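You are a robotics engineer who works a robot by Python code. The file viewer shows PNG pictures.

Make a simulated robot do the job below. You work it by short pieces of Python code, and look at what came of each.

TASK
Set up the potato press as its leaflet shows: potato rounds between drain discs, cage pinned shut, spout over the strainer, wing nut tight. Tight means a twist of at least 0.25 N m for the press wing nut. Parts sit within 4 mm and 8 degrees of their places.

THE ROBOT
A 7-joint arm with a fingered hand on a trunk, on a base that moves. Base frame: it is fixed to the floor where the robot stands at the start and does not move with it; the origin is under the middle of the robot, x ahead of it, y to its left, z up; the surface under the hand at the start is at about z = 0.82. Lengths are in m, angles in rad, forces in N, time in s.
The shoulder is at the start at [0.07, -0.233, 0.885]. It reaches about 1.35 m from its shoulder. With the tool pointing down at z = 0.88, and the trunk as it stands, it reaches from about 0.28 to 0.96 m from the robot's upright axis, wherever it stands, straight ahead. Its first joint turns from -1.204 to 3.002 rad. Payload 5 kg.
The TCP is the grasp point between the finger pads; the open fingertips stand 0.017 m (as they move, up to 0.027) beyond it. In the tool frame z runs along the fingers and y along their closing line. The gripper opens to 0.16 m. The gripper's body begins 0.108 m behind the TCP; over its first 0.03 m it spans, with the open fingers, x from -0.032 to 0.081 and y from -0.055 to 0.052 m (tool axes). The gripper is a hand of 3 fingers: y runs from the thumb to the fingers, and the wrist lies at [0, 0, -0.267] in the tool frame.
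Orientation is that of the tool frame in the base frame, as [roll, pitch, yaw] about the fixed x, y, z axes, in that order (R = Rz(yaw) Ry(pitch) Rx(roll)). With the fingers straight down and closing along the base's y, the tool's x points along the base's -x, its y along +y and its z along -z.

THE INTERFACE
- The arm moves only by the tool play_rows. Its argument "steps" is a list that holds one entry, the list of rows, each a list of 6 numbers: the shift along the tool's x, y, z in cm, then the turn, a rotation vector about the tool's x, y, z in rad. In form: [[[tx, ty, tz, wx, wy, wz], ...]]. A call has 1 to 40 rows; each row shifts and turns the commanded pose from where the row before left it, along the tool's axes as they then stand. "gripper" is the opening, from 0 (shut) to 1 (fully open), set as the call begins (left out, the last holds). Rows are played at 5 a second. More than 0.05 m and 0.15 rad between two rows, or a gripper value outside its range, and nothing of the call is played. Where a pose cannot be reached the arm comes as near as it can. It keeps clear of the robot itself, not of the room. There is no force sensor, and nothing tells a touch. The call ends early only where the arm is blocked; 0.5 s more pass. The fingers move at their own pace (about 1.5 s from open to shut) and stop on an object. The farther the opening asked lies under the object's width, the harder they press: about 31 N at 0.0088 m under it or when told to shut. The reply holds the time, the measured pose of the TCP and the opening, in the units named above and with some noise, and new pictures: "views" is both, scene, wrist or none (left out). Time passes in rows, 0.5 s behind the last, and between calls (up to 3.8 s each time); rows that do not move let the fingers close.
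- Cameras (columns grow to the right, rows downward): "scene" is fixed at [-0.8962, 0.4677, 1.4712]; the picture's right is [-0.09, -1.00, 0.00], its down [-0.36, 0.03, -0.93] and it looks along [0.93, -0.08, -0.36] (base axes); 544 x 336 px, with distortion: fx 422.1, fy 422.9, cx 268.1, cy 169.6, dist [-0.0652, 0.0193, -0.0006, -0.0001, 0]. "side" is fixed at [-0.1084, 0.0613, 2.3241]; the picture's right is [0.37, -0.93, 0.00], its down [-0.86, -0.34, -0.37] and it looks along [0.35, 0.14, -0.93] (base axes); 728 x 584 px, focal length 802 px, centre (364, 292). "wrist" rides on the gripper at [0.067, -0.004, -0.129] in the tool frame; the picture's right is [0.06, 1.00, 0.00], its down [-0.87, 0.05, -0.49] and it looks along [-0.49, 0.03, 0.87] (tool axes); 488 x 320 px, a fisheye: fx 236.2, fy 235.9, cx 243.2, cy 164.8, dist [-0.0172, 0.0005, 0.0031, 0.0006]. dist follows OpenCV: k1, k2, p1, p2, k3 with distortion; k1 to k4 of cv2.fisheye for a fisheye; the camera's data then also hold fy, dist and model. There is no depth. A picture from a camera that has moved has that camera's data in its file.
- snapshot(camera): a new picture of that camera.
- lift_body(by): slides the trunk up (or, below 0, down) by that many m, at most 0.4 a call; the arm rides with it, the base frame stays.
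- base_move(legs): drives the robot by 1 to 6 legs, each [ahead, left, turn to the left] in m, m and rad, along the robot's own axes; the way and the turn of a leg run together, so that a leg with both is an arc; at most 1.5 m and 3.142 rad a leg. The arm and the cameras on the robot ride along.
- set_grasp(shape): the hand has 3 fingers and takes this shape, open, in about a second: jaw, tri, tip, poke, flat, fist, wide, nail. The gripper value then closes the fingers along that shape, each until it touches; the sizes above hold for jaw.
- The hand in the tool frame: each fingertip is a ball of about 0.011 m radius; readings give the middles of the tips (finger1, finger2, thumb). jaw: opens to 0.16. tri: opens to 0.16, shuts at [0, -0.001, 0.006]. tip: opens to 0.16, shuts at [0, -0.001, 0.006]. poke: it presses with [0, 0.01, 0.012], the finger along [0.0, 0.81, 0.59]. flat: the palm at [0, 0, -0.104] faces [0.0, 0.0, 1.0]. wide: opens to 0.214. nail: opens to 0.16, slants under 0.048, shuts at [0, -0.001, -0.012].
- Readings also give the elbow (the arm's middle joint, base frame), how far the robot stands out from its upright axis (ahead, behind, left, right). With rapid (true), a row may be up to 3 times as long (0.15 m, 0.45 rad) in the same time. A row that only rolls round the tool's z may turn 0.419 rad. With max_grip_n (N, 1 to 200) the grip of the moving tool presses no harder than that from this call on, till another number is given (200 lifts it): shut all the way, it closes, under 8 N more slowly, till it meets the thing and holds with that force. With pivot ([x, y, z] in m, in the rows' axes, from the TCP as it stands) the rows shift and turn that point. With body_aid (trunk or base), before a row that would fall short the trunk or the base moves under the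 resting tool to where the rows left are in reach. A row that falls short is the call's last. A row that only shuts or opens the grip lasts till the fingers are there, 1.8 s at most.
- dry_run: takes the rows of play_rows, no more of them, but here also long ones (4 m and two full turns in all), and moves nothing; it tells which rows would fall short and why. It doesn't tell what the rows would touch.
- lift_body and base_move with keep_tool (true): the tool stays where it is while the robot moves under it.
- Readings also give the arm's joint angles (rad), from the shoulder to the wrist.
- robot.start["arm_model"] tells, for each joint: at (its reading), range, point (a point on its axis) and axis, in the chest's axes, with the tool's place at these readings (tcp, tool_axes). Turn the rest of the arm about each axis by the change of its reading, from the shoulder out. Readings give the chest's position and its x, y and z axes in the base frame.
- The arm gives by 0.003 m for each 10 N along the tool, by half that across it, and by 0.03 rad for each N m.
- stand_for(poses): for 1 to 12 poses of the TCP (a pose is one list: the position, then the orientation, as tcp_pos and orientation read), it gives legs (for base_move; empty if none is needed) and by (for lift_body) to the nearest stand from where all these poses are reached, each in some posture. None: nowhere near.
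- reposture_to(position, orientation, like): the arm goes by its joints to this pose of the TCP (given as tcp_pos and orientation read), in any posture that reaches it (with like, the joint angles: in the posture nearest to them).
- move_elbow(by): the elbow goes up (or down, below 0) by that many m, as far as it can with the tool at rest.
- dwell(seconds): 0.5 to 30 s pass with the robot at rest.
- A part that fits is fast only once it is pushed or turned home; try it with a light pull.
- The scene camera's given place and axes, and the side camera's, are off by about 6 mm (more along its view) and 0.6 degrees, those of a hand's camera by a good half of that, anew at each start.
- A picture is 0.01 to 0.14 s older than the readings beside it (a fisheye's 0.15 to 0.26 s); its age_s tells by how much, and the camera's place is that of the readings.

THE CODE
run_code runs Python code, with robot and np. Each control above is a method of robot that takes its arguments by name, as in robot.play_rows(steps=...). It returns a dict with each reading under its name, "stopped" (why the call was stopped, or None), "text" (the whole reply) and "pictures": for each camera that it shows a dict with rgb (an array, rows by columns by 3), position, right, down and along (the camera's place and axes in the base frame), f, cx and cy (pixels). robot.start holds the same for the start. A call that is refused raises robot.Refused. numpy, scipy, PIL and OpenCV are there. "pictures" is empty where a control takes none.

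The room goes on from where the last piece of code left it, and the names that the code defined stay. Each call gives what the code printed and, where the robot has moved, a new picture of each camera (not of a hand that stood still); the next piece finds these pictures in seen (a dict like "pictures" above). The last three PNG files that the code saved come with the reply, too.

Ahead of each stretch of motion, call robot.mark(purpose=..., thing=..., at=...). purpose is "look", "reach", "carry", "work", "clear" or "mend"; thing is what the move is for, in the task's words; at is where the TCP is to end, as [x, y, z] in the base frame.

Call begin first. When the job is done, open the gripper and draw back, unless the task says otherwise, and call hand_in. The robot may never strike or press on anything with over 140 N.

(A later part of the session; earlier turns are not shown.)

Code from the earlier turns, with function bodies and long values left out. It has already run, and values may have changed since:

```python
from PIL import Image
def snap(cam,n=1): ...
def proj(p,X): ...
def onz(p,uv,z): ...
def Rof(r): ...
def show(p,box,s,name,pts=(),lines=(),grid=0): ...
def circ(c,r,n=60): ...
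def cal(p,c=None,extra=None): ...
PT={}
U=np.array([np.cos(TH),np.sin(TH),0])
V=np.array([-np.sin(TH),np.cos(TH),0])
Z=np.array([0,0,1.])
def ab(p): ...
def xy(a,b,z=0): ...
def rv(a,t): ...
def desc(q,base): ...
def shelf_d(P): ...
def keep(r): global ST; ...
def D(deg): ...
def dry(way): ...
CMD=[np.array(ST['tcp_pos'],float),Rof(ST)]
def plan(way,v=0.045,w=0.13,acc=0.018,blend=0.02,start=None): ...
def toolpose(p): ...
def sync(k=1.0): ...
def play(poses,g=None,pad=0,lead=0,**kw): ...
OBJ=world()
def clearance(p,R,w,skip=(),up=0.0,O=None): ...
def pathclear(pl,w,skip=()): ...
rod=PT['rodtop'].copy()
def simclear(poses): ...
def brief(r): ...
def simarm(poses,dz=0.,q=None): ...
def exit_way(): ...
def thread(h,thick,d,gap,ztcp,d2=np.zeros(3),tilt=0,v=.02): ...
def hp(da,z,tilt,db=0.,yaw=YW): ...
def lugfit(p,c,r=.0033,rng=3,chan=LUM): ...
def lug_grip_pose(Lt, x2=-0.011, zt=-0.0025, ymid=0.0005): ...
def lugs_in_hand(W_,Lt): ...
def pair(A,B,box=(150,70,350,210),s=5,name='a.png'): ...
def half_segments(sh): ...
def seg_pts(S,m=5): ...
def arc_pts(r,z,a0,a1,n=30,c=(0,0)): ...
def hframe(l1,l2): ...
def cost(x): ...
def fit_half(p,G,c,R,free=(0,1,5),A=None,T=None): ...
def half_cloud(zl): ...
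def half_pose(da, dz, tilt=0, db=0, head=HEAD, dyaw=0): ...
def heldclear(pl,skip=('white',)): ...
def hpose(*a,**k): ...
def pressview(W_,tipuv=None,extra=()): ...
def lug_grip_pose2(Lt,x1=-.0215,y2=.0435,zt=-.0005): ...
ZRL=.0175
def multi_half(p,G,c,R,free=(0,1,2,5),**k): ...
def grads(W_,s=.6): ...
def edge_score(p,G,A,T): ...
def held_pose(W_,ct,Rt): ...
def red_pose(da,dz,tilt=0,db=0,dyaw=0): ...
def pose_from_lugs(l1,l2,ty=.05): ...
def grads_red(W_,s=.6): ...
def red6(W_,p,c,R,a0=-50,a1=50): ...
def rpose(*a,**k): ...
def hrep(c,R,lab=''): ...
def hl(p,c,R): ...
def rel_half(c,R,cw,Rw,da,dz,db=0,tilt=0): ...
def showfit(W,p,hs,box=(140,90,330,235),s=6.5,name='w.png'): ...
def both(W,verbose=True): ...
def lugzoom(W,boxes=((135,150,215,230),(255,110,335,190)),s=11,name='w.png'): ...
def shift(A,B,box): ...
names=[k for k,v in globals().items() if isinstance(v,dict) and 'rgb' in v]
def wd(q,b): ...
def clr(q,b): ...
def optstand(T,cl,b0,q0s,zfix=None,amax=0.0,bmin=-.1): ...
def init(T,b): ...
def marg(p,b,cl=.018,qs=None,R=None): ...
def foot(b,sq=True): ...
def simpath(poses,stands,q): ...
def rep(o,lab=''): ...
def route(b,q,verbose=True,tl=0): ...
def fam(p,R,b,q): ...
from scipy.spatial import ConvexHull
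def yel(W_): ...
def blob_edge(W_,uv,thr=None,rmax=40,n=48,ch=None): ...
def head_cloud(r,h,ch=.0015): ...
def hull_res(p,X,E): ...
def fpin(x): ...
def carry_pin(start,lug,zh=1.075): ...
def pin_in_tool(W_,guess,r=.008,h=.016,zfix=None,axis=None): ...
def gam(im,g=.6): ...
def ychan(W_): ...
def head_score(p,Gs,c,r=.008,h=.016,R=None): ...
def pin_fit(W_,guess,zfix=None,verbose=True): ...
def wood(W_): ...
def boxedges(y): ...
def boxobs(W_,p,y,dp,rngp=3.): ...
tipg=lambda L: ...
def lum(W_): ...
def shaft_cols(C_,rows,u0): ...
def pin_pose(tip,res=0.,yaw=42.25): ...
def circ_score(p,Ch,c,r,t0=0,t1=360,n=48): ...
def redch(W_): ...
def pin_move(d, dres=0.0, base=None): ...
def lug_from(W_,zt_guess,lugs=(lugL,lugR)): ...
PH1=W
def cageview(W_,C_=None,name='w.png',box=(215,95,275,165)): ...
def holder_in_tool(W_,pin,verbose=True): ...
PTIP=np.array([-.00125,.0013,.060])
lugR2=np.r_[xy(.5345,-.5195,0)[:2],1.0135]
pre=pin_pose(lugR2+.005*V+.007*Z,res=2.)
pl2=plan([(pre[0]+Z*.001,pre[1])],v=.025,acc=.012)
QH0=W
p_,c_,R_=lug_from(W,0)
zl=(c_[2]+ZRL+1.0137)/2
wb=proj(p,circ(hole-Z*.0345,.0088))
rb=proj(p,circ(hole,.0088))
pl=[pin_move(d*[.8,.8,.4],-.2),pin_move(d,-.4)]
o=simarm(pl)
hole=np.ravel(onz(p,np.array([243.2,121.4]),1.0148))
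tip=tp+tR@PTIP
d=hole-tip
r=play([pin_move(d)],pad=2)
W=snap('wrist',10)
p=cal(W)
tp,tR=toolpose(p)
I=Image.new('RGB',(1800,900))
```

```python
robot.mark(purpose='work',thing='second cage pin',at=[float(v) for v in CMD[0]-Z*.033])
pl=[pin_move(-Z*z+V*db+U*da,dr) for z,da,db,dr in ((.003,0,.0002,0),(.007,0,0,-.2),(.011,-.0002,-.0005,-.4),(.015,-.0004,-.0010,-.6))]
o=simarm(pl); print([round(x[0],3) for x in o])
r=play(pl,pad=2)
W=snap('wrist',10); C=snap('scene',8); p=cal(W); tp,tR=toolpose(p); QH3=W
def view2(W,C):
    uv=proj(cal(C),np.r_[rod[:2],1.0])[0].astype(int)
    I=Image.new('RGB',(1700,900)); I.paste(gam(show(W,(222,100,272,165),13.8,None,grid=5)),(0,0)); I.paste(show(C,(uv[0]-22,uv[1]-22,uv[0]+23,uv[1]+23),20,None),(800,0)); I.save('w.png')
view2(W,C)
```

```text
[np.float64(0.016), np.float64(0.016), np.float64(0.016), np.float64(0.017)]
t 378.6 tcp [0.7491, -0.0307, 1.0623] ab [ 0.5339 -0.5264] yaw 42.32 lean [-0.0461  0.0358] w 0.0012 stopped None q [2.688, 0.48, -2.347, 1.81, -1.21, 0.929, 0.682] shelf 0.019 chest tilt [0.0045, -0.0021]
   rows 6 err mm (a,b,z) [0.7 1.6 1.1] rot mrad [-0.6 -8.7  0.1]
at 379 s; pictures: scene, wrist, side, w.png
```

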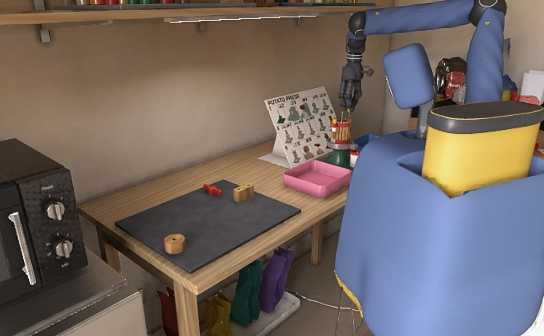

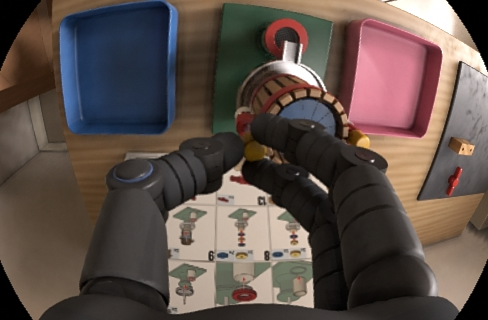

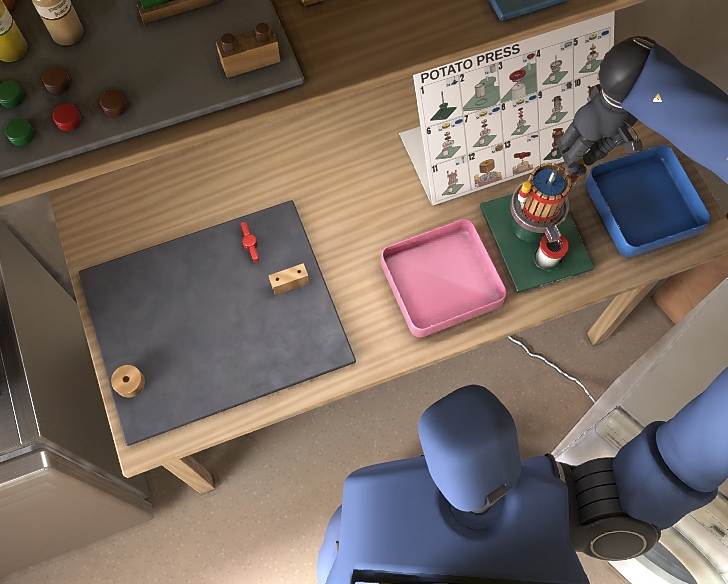

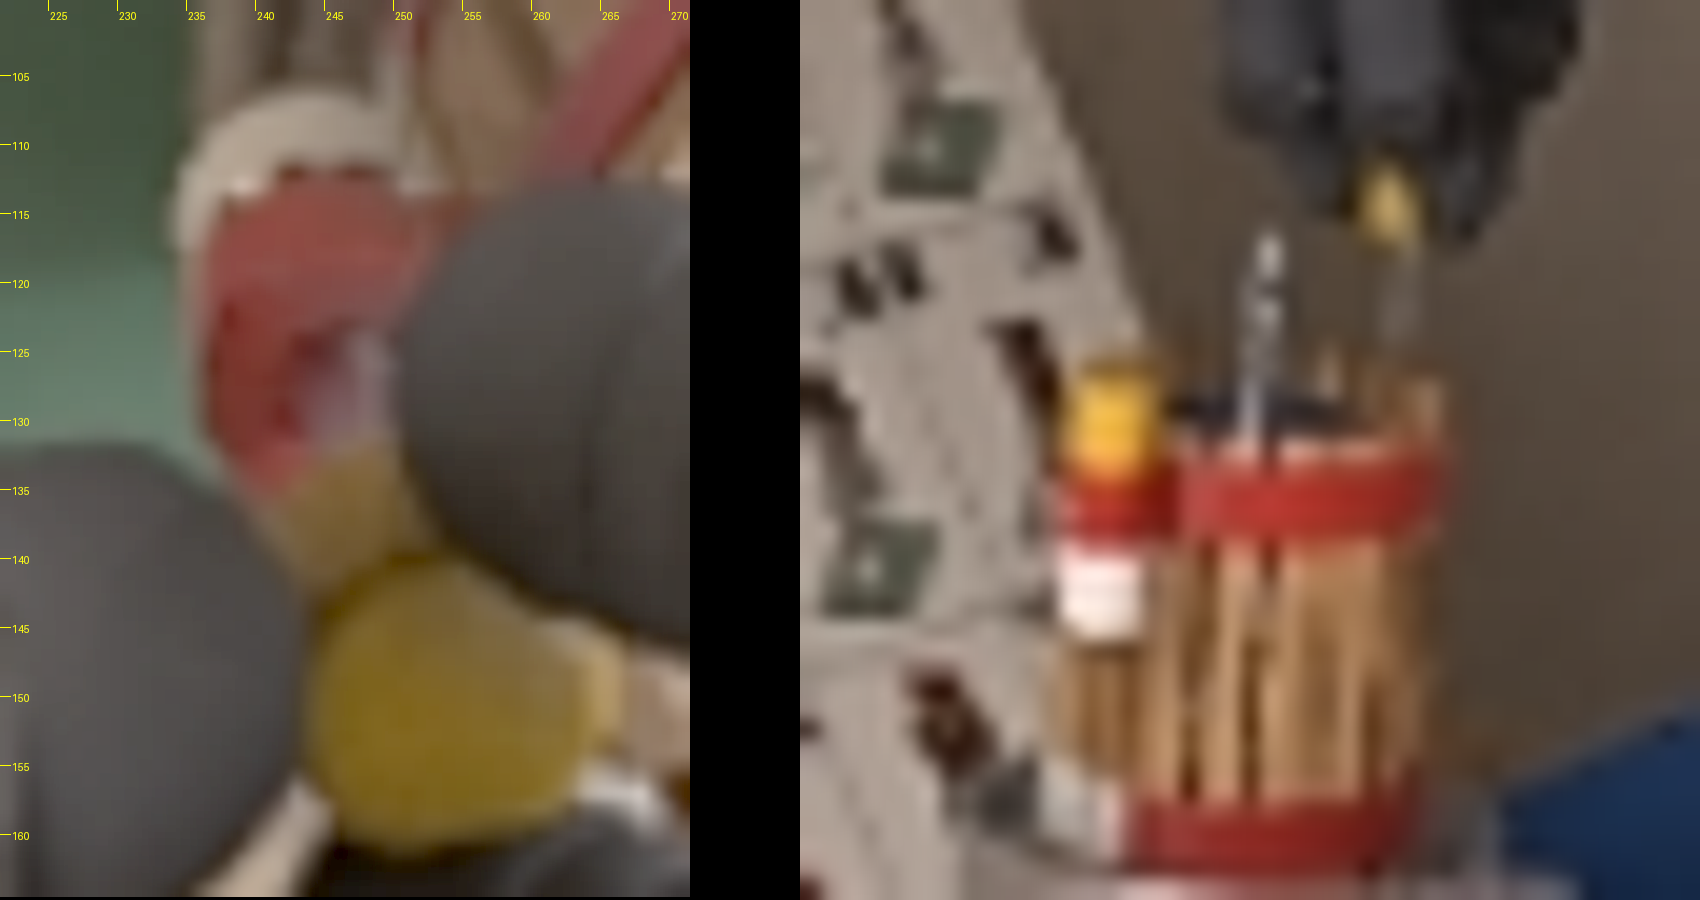

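```python
pl=[pin_move(-Z*z+V*db+U*da,dr) for z,da,db,dr in ((.003,-.0001,-.0005,-.1),(.006,-.0002,-.0007,-.2),(.010,-.0002,-.0007,-.3),(.014,-.0002,-.0005,-.4))]
o=simarm(pl); print([round(x[0],3) for x in o])
r=play(pl,pad=2)
W=snap('wrist',10); C=snap('scene',8); QH4=W; view2(W,C); print(ST['fingertips'])
```

```text
[np.float64(0.018), np.float64(0.018), np.float64(0.02), np.float64(0.021)]
t 380.0 tcp [0.7496, -0.031, 1.0485] ab [ 0.534 -0.527] yaw 42.26 lean [-0.055   0.0278] w 0.0003 stopped None q [2.641, 0.504, -2.3, 1.812, -1.26, 0.897, 0.674] shelf 0.019 chest tilt [0.0044, -0.0022]
   rows 6 err mm (a,b,z) [0.7 1.5 1.3] rot mrad [-0.6 -3.6 -0.8]
[[0.0149, 0.0138, 0.0059], [-0.0149, 0.0089, 0.0065], [0.0007, -0.0121, 0.005]]
at 380 s; pictures: scene, wrist, side, w.png
```

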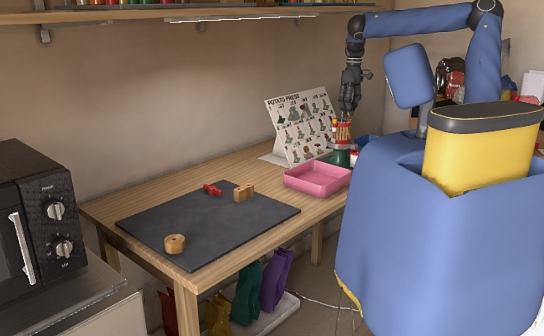

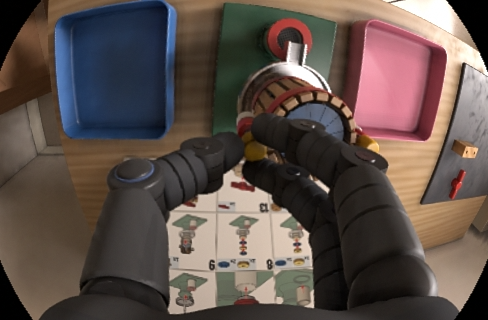

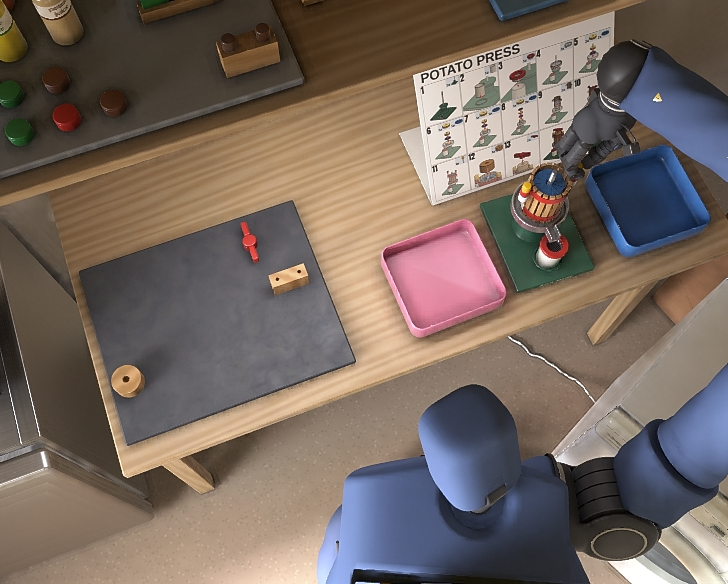

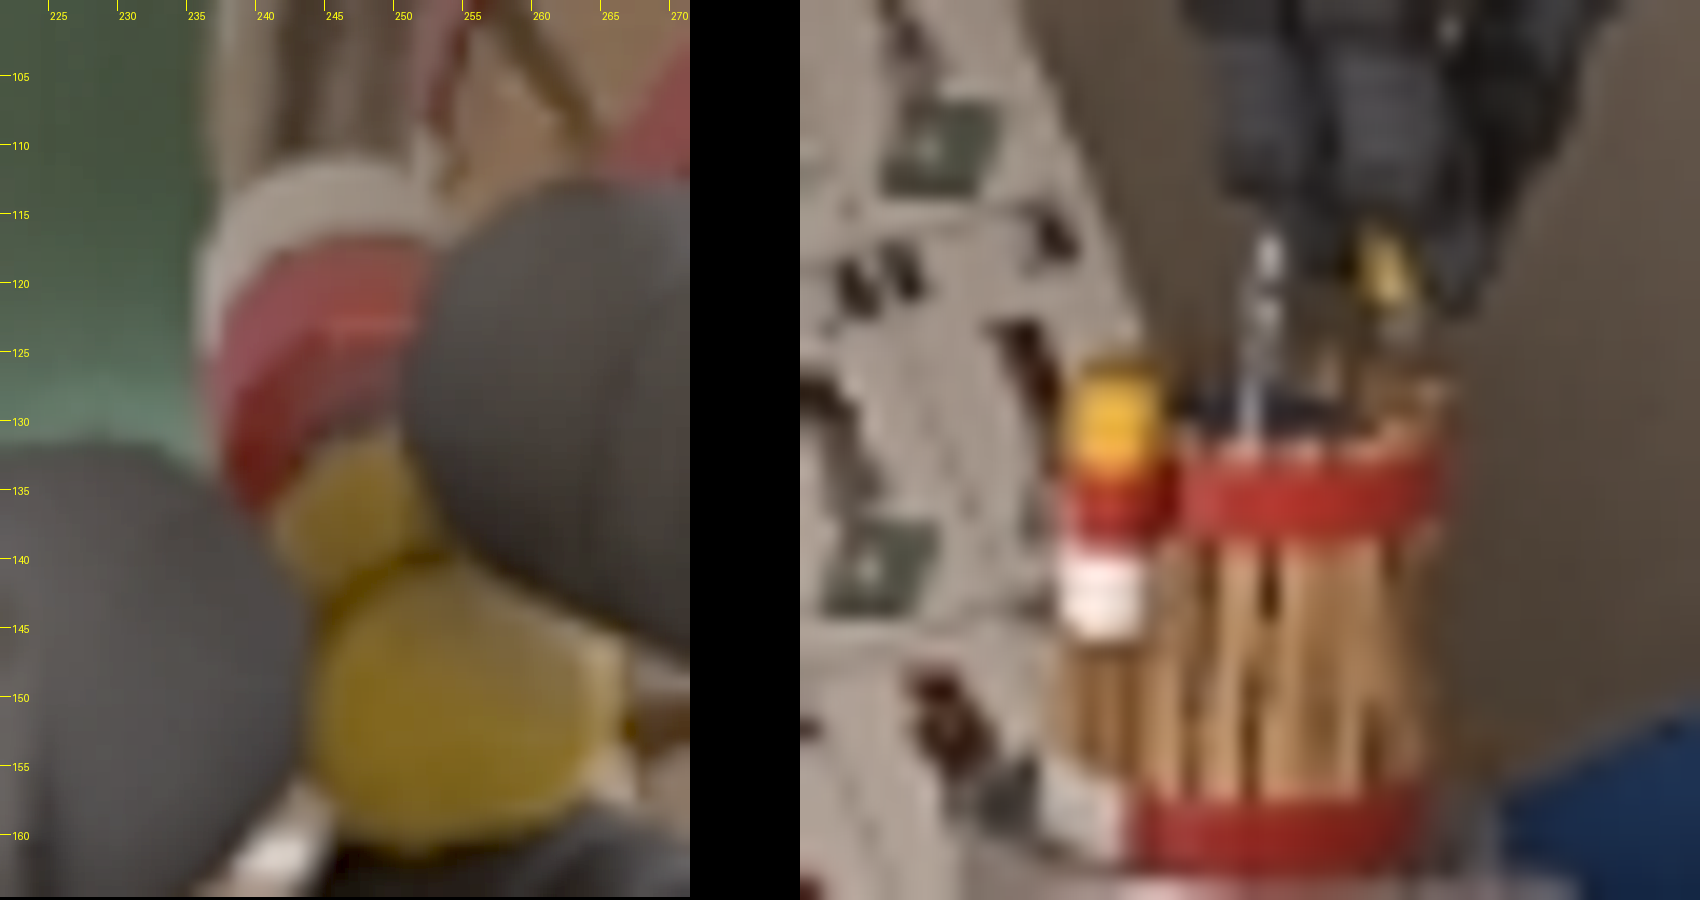

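```python
cur=(np.array(ST['tcp_pos']),Rof(ST)); print([(w,clearance(cur[0]-Z*.008,cur[1],w,skip=('whiteP','redP','stack')),clearance(cur[0]-Z*.008,cur[1],w,skip=('rod',))) for w in (0,.012)])
r=play([pin_move(-Z*z+V*.0002) for z in (.004,.008)])
robot.mark(purpose='clear',thing='second cage pin',at=[float(v) for v in CMD[0]+Z*.016])
r=play([],g=.012,pad=2); print(ST['fingertips'])
W=snap('wrist',10); C=snap('scene',8); QH5=W; view2(W,C)
c,tp,tR,p,Q=pin_fit(W,lugR2,zfix=1.0145)
```

```text
[(0, (0.0177, 'rod'), (0.0073, 'whiteP')), (0.012, (0.0126, 'rod'), (0.0067, 'whiteP'))]
t 380.6 tcp [0.7503, -0.0317, 1.041] ab [ 0.5341 -0.5279] yaw 42.26 lean [-0.0564  0.0265] w 0.0003 stopped None q [2.632, 0.51, -2.297, 1.822, -1.253, 0.885, 0.684] shelf 0.022 chest tilt [0.0046, -0.0023]
   rows 2 err mm (a,b,z) [0.7 0.4 1.8] rot mrad [-0.6 -1.6 -0.8]
t 381.6 tcp [0.7501, -0.0316, 1.0413] ab [ 0.534  -0.5277] yaw 42.32 lean [-0.0565  0.0264] w 0.0123 stopped None q [2.632, 0.51, -2.297, 1.822, -1.253, 0.885, 0.684] shelf 0.022 chest tilt [0.0045, -0.0022]
   rows 2 err mm (a,b,z) [0.6 0.6 2.1] rot mrad [-0.6 -1.6  0.2]
[[0.015, 0.0171, 0.0061], [-0.015, 0.0168, 0.0058], [0.0001, -0.0179, 0.0054]]
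head base [ 0.7448 -0.0271  1.0145] ab [ 0.5331 -0.5208] in tool [ 0.6  3.9 26.5] score 0.143
at 382 s; pictures: scene, wrist, side, w.png
```

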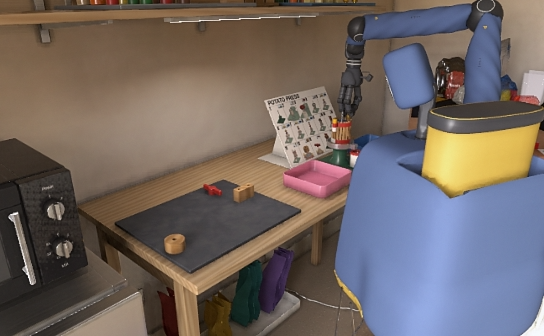

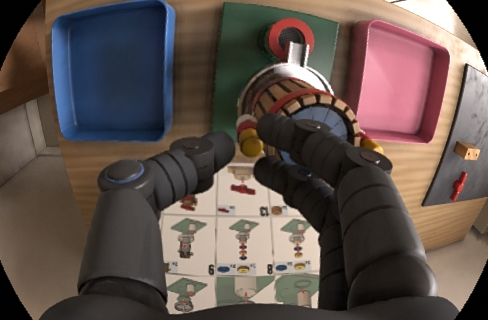

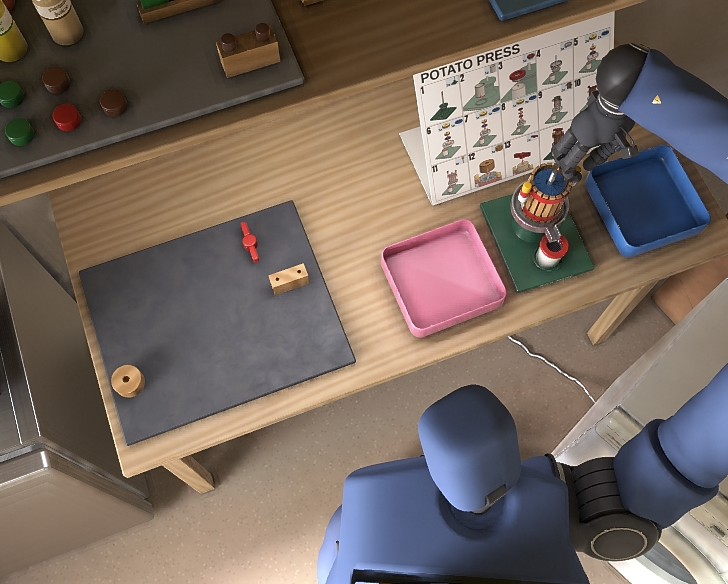

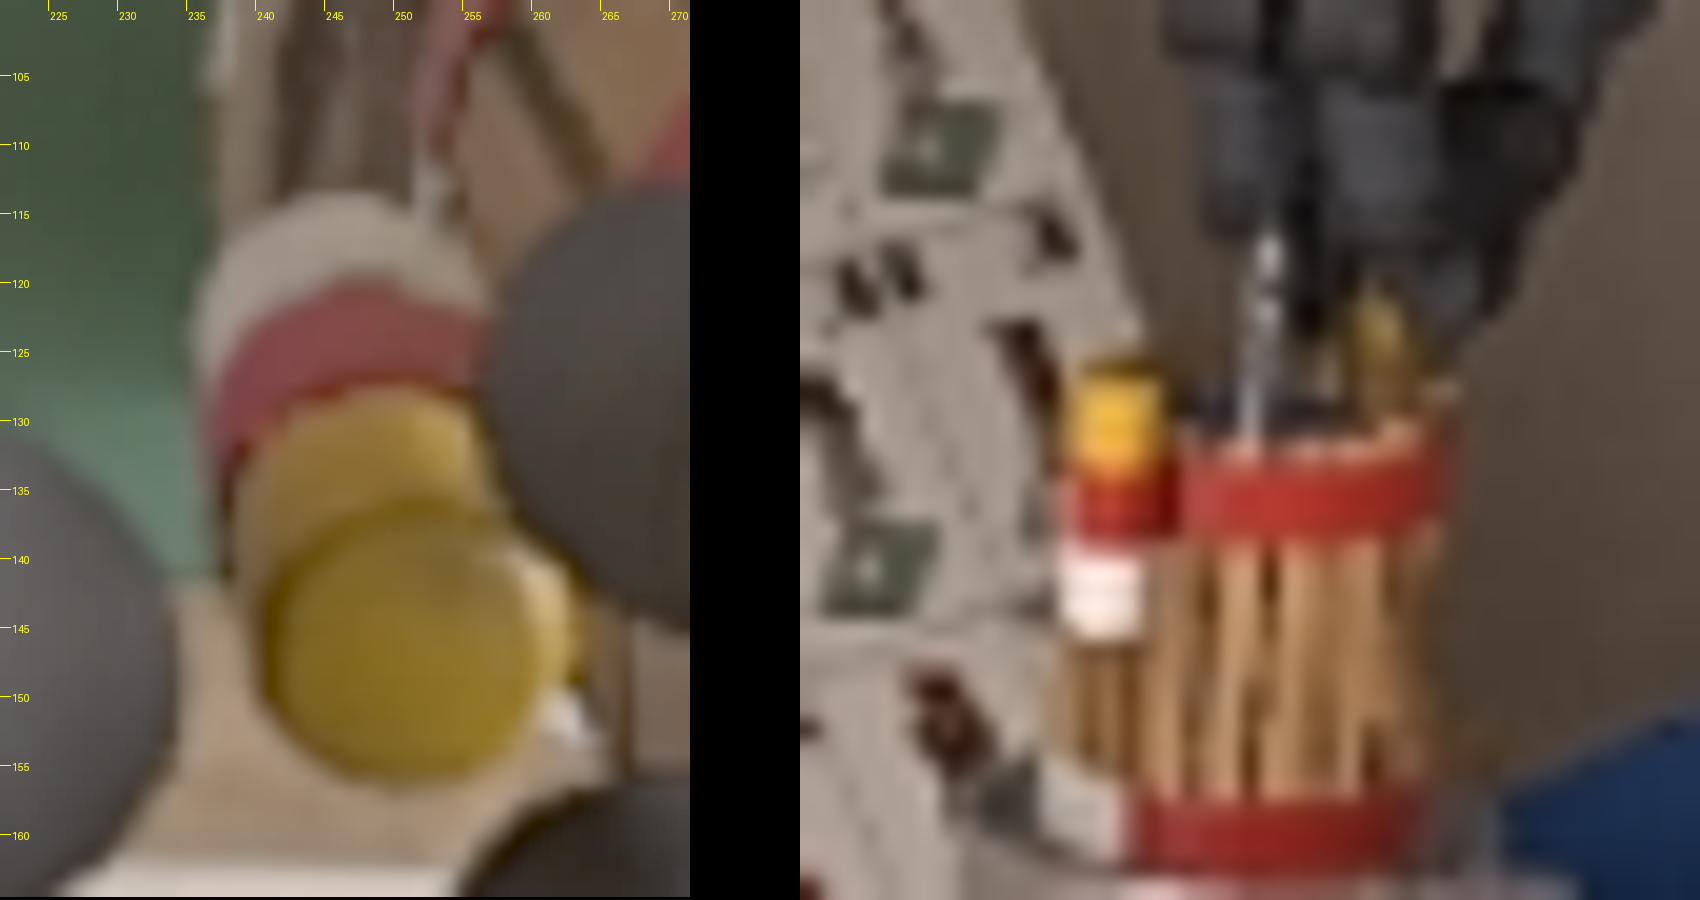

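```python
OBJ['pinR']=np.r_[c[:2],1.0135]+np.concatenate([head_cloud(.008,h) for h in (.006,.011,.016)])
S=snap('side',6); C=snap('scene',8); ps=cal(S); pcs=cal(C)
BL=PT['block'].copy(); us=proj(ps,BL)[0].astype(int); uc=proj(pcs,BL)[0].astype(int)
I=Image.new('RGB',(1800,600))
L=lambda p:[proj(p,circ(BL,.029)),proj(p,circ(np.r_[BL[:2],.831],.029)),proj(p,circ(BL,.0065))]
I.paste(show(S,(us[0]-25,us[1]-22,us[0]+25,us[1]+28),12,None,lines=L(ps)),(0,0)); I.paste(show(C,(uc[0]-17,uc[1]-13,uc[0]+17,uc[1]+21),17.6,None,lines=L(pcs)),(600,0))
bv=[]
for n in names:
    q_=globals()[n]
    if q_['rgb'].shape[1]!=488: continue
    pc=cal(q_); uv=proj(pc,BL)[0]; d=np.linalg.norm(pc['position']-BL)
    if 40<uv[0]<448 and 40<uv[1]<280 and np.dot(BL-pc['position'],pc['along'])>0: bv.append((round(float(d),3),n,uv.round(0)))
bv.sort(key=lambda x:x[0]); print(bv[:8])
q_=globals()[bv[0][1]]; u,v=bv[0][2].astype(int); I.paste(show(q_,(u-60,v-60,u+60,v+60),5,None,lines=L(cal(q_))),(1200,0)); I.save('w.png')
bn=np.r_[ST['chest position'][:2],np.arctan2(ST['chest axes'][0][1],ST['chest axes'][0][0]),ST['chest position'][2]]; print(bn,ST['robot x, y, heading'])
for th in (.6,.7,.8,.9,1.0):
    b=np.r_[.044,-.051,th,1.0]; m,q=marg(np.r_[BL[:2],.858],b,qs=np.array([2.3,-.2,-1.8,1.5,-1.1,.7])); print(th,round(m,2),desc(np.r_[q,0],b),clr(q,b).min().round(3))
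```

```text
[(0.245, 'B3V', array([446., 152.])), (0.248, 'RG0', array([198., 188.])), (0.253, 'Wv', array([199., 185.])), (0.253, 'RG1', array([199., 185.])), (0.27, 'W14', array([333., 253.])), (0.271, 'W15', array([333., 252.])), (0.279, 'RHV', array([203., 170.])), (0.296, 'W13', array([328., 218.]))]
[ 0.0454 -0.0518  0.3068  1.0012] [0.0385, -0.0515, 0.31]
0.6 -0.13 [ 2.28 -0.53 -1.69  1.36 -1.17  0.69  0.  ] margin -0.13 elbow [ 0.43 -0.04] 1.30 j5 [0.44 0.37] 1.20 0.119
0.7 -0.04 [ 2.17 -0.44 -1.66  1.4  -1.31  0.59  0.  ] margin -0.04 elbow [ 0.48 -0.04] 1.27 j5 [0.45 0.38] 1.20 0.108
0.8 0.06 [ 2.09 -0.34 -1.63  1.44 -1.38  0.52  0.  ] margin 0.06 elbow [ 0.51 -0.04] 1.26 j5 [0.45 0.38] 1.21 0.108
0.9 0.16 [ 2.12 -0.24 -1.71  1.52 -1.31  0.55  0.  ] margin 0.16 elbow [ 0.53 -0.04] 1.28 j5 [0.45 0.37] 1.21 0.083
1.0 0.25 [ 2.17 -0.15 -1.81  1.6  -1.22  0.59  0.  ] margin 0.25 elbow [ 0.53 -0.04] 1.31 j5 [0.45 0.37] 1.20 0.055
at 382 s; pictures: w.png
```

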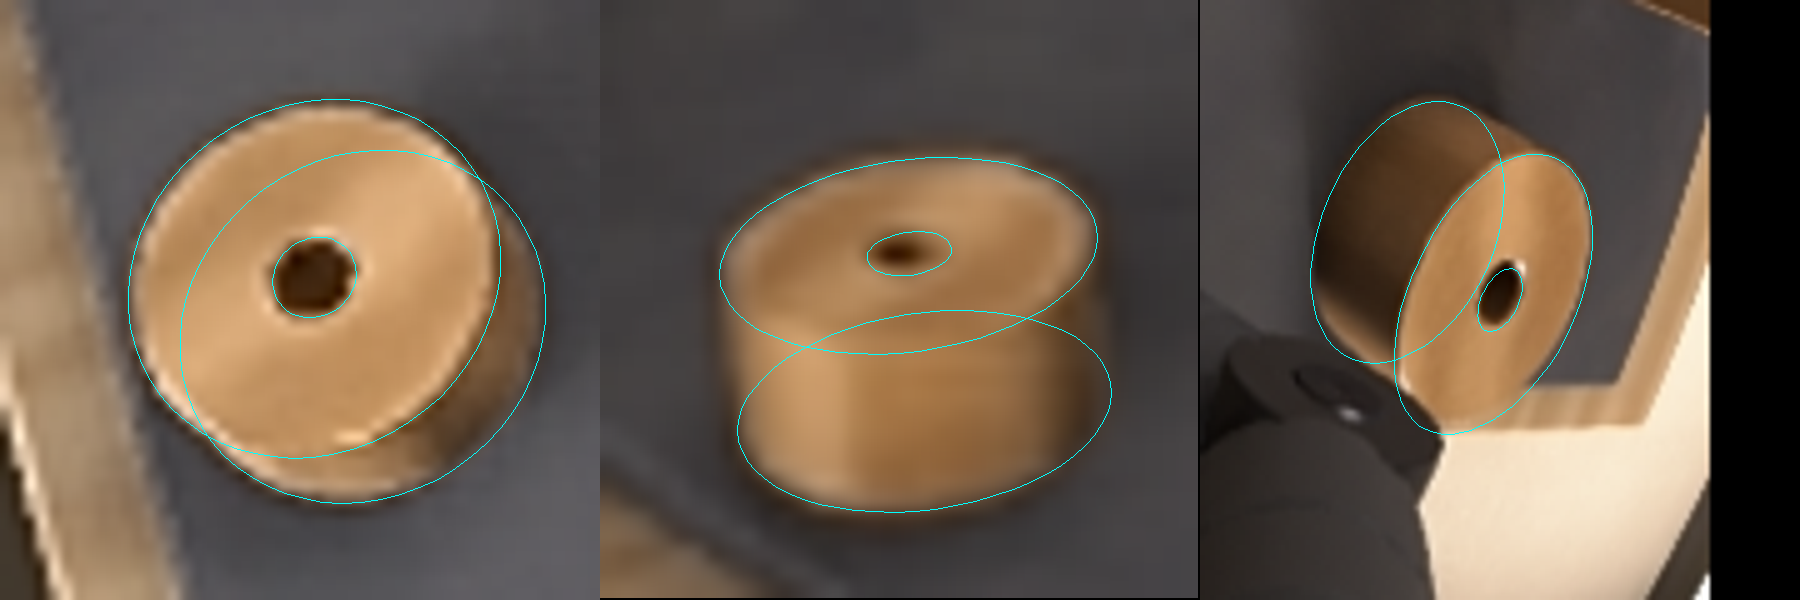

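```python
for uv in [(153,515),(48,450),(210,490)]:
    for z in (0,.85): P=np.ravel(onz(ps,np.array(uv,float),z)); print(uv,z,ab(P).round(3))
YB=112.
Rb=D(YB); qn=np.array(ST['joint angles'])
ex=plan([(CMD[0]+Z*.016,CMD[1]),(xy(.47,-.51,1.06),D(48)),(xy(.455,-.42,1.05),D(60)),(xy(.47,-.25,.98),D(80))],acc=.009,blend=.006)
oe=simpath(ex,[bn]*len(ex),qn); rep(oe,'exit')
def ride(p,R,b0,b1):
    Rr=rv(Z,b1[2]-b0[2]); return np.r_[b1[:2],0]+Rr@(p-np.r_[b0[:2],0]),Rr@R
for dv,da,dth in ((0,0,.58),(.15,0,.25),(.2,0,.2),(.3,0,0),(.25,-.03,.15),(.15,-.05,.35)):
    b=bn+np.r_[(dv*V+da*U)[:2],dth,0]; st=ride(*ex[-1],bn,b)
    pl=plan([(np.r_[BL[:2],.92],Rb),(np.r_[BL[:2],.857],Rb)],start=st); o=simpath(pl,[b]*len(pl),oe[-1][1]); Wd=wd(o[-1][1],b)
    print((dv,da,dth),'after ride',ab(st[0]).round(2),'elbow',ab(Wd[3]).round(2),Wd[3][2].round(2),end=' '); rep(o)
```

```text
(153, 515) 0 [0.403 0.577]
(153, 515) 0.85 [0.242 0.409]
(48, 450) 0 [0.686 0.814]
(48, 450) 0.85 [0.421 0.559]
(210, 490) 0 [0.413 0.408]
(210, 490) 0.85 [0.248 0.302]
exit clr 0.018 end 0.13 marg 0.2 err 0.0 q [ 2.59  0.33 -1.95  2.16 -0.98  0.78  0.79]
(0, 0, 0.58) after ride [0.49 0.04] elbow [ 0.45 -0.03] 1.36  clr 0.053 end 0.065 marg 0.1 err 0.0 q [ 2.35 -0.3  -1.95  1.57 -0.91  0.74  0.91]
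(0.15, 0, 0.25) after ride [0.5  0.02] elbow [ 0.4  -0.01] 1.39  clr 0.1 end 0.1 marg 0.08 err 0.0 q [ 2.43 -0.32 -1.83  1.75 -0.83  0.69  0.83]
(0.2, 0, 0.2) after ride [0.5  0.05] elbow [ 0.4  -0.01] 1.4  clr 0.105 end 0.105 marg 0.12 err 0.0 q [ 2.43 -0.28 -1.82  1.82 -0.82  0.67  0.81]
(0.3, 0, 0) after ride [0.47 0.05] elbow [0.35 0.02] 1.41  clr 0.13 end 0.138 marg 0.14 err 0.0 q [ 2.47 -0.27 -1.79  1.9  -0.79  0.65  0.69]
(0.25, -0.03, 0.15) after ride [0.46 0.07] elbow [0.36 0.01] 1.4  clr 0.132 end 0.133 marg 0.16 err 0.0 q [ 2.43 -0.25 -1.85  1.83 -0.82  0.67  0.72]
(0.15, -0.05, 0.35) after ride [0.45 0.07] elbow [ 0.39 -0.01] 1.38  clr 0.117 end 0.117 marg 0.15 err 0.0 q [ 2.38 -0.25 -1.92  1.7  -0.86  0.7   0.77]
at 382 s; pictures: none, as the robot has not moved
```

```python
sync(.7)
ex=plan([(CMD[0]+Z*.016,CMD[1]),(xy(.475,-.515,1.06),D(46)),(xy(.455,-.42,1.05),D(58)),(xy(.47,-.25,.98),D(76))],acc=.009,blend=.006)
print(pathclear(ex,.012)); print(simclear(ex)[0])
robot.mark(purpose='clear',thing='second cage pin',at=[float(v) for v in ex[-1][0]])
r=play(ex)
S1p=snap('side',6); C1p=snap('scene',8); W1p=snap('wrist',6)
def leg_to(x1,y1,h1):
    x,y,h=ST['robot x, y, heading']; d=np.array([x1-x,y1-y]); dth=h1-h; a=h+dth/2
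    l=np.array([[np.cos(a),np.sin(a)],[-np.sin(a),np.cos(a)]])@d*((dth/2)/np.sin(dth/2) if abs(dth)>1e-6 else 1); return [float(l[0]),float(l[1]),float(dth)]
STAND2=list(ST['robot x, y, heading'])
robot.mark(purpose='reach',thing='press block',at=[float(BL[0]),float(BL[1]),.858])
tb=np.array(STAND2[:2])+.2*V[:2]
r=keep(robot.base_move(legs=[leg_to(tb[0],tb[1],STAND2[2]+.2)])); brief(r); print(r['robot x, y, heading'],r['elbow'])
CMD[0],CMD[1]=np.array(ST['tcp_pos']),Rof(ST); sync(1.)
I=Image.new('RGB',(1800,900)); uv=proj(cal(C1p),np.r_[rod[:2],1.0])[0].astype(int); I.paste(show(C1p,(uv[0]-22,uv[1]-22,uv[0]+23,uv[1]+23),20,None),(0,0)); uv=proj(cal(S1p),np.r_[rod[:2],1.0])[0].astype(int); I.paste(show(S1p,(uv[0]-45,uv[1]-35,uv[0]+45,uv[1]+55),10,None),(900,0)); I.save('w.png')
```

```text
[(0.0021, 'pinR'), (0.0073, 'pinR'), (0.0129, 'pinR'), (0.0241, 'redP'), (0.0255, 'redP'), (0.0335, 'redP'), (0.0447, 'redP'), (0.0496, 'pinL'), (0.0552, 'pinL'), (0.0714, 'pinL'), (0.0884, 'pinL'), (0.095, 'pink')]
[0.018 0.028 0.054 0.071 0.08  0.09  0.1   0.111 0.12  0.127 0.129 0.13 ]
t 384.6 tcp [0.5122, 0.1299, 0.9788] ab [ 0.4665 -0.2482] yaw 75.89 lean [ 0.0049 -0.0033] w 0.0128 stopped None q [2.546, 0.344, -1.887, 2.164, -1.056, 0.77, 0.859] shelf 0.133 chest tilt [0.0038, -0.0013]
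   rows 12 err mm (a,b,z) [-3.5  1.8 -1.2] rot mrad [-5.8 -1.4 -1.9]
t 386.6 tcp [0.333, 0.3712, 0.9792] ab [0.4961 0.0509] yaw 87.24 lean [ 0.0063 -0.0053] w 0.0128 stopped None q [2.546, 0.344, -1.887, 2.164, -1.056, 0.77, 0.859] shelf 0.109 chest tilt [0.0038, -0.0002]
[-0.0942, 0.0994, 0.501] [0.4259, -0.0545, 1.4423]
at 387 s; pictures: scene, wrist, side, w.png
```

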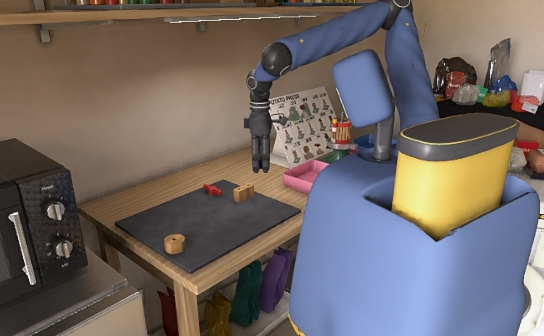

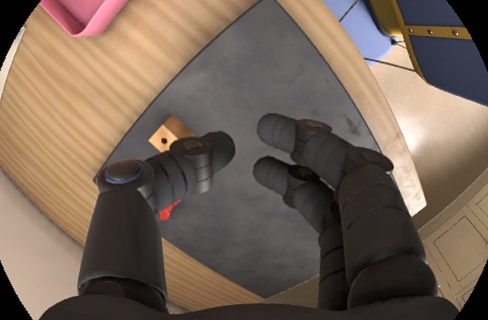

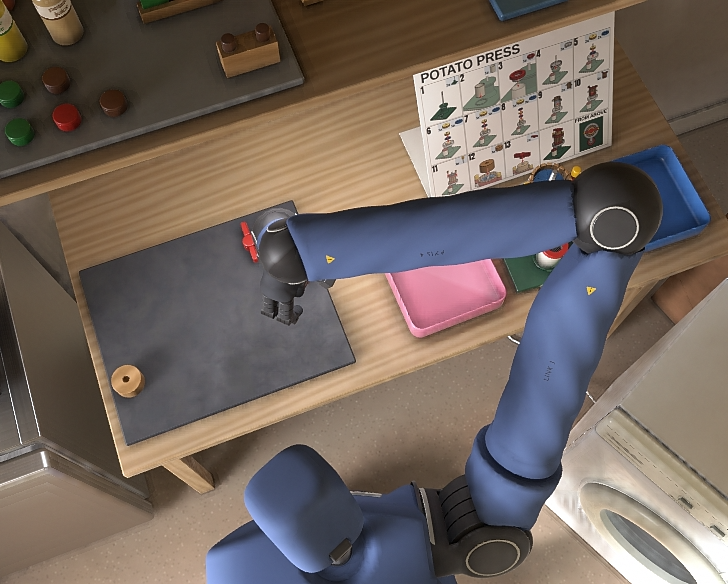

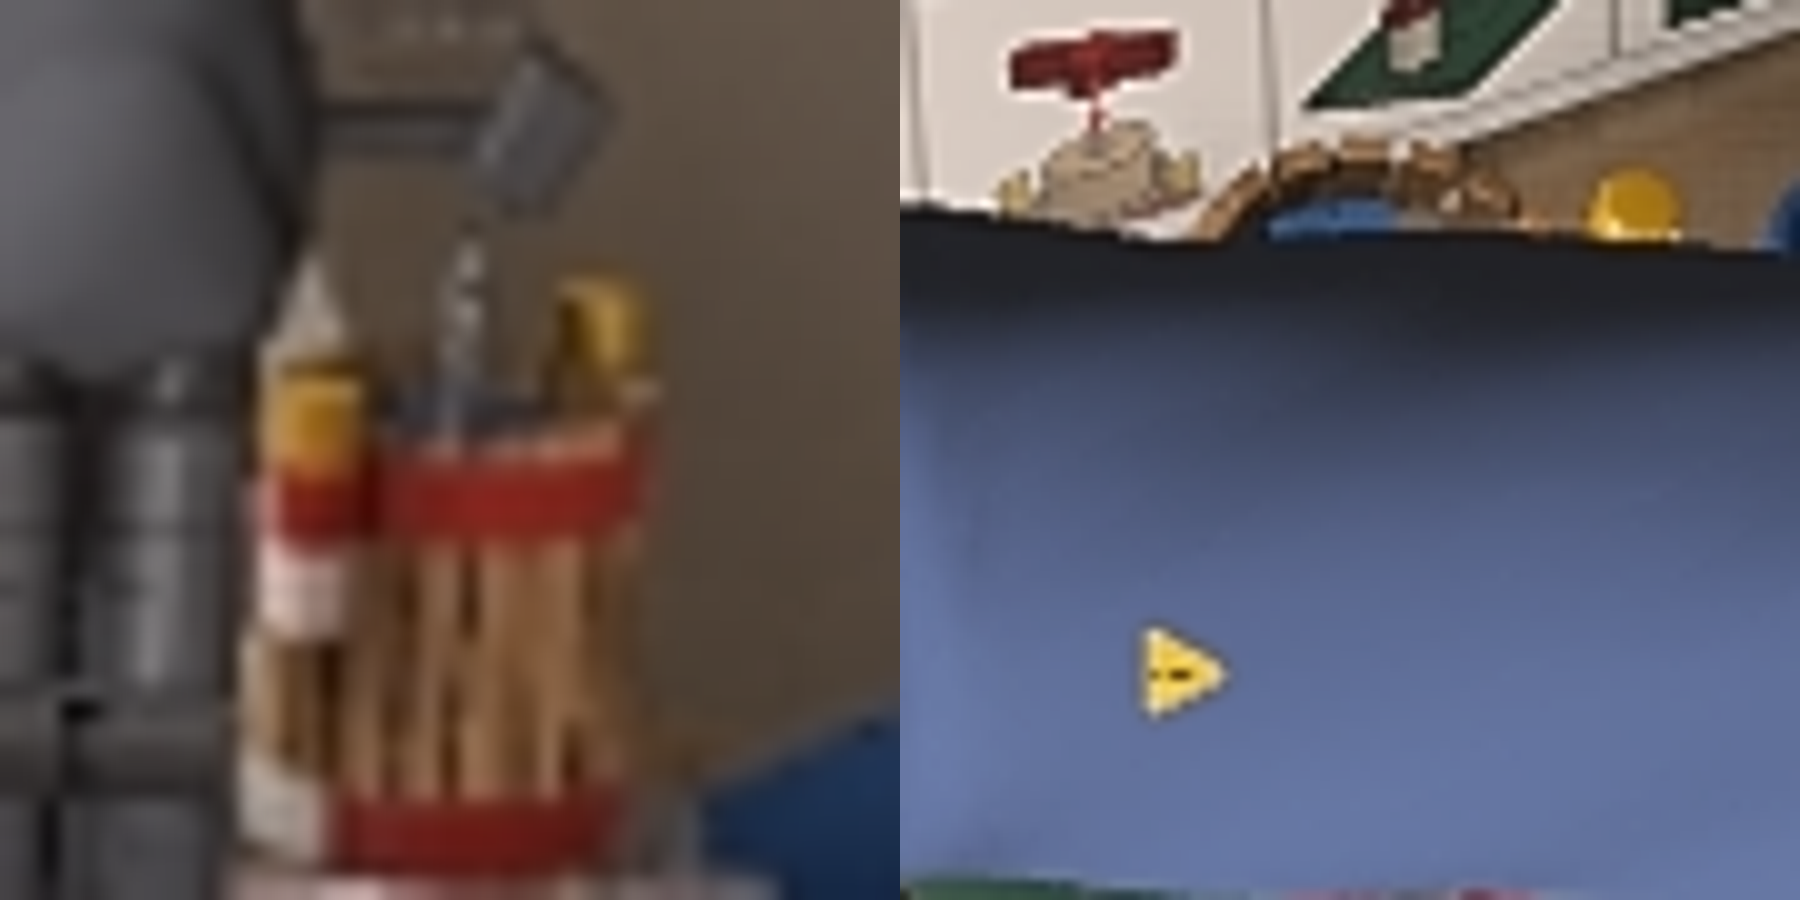

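```python
pcs=cal(C1p); uv=proj(pcs,np.r_[rod[:2],1.0])[0].astype(int); L=[]
for k in ('pinL','pinR'):
    P=proj(pcs,OBJ[k]); H=ConvexHull(P); L.append(P[np.r_[H.vertices,H.vertices[0]]])
show(C1p,(uv[0]-15,uv[1]-15,uv[0]+15,uv[1]+10),30,'a.png',lines=L)
Rb=D(YB); hov=np.r_[BL[:2],.895]
pl=plan([(hov-V*.04+Z*.015,D(YB-3)),(hov,Rb)],blend=.012); print(pathclear(pl,.08)[-4:]); o=simarm(pl); print(np.round([x[0] for x in o],3),o[-1][1].round(2)); print(dry(pl+[(np.r_[BL[:2],.857],Rb)]))
r=play(pl,g=.078,pad=2)
W=snap('wrist',8); p=cal(W); tp,tR=toolpose(p); BV0=W
show(W,(140,60,350,240),5,'w.png',lines=[proj(p,circ(BL,.029)),proj(p,circ(BL,.0065)),proj(p,circ(np.r_[BL[:2],.831],.029))])
```

```text
[(0.0519, 'block'), (0.0334, 'block'), (0.0244, 'block'), (0.0235, 'block')]
[0.11  0.114 0.116 0.115 0.113 0.109 0.107 0.105 0.104 0.104] [ 2.45 -0.24 -1.76  1.8  -0.9   0.71  0.77]
every row is in reach
t 389.1 tcp [0.107, 0.6226, 0.8973] ab [0.4978 0.3889] yaw 111.65 lean [0.0006 0.0002] w 0.0768 stopped None q [2.449, -0.239, -1.754, 1.813, -0.911, 0.71, 0.775] shelf 0.105 chest tilt [0.0029, 0.0015]
   rows 12 err mm (a,b,z) [-1.6 -1.6  2.3] rot mrad [-0.2 -0.6 -6.2]
at 389 s; pictures: scene, wrist, side, a.png, w.png
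```

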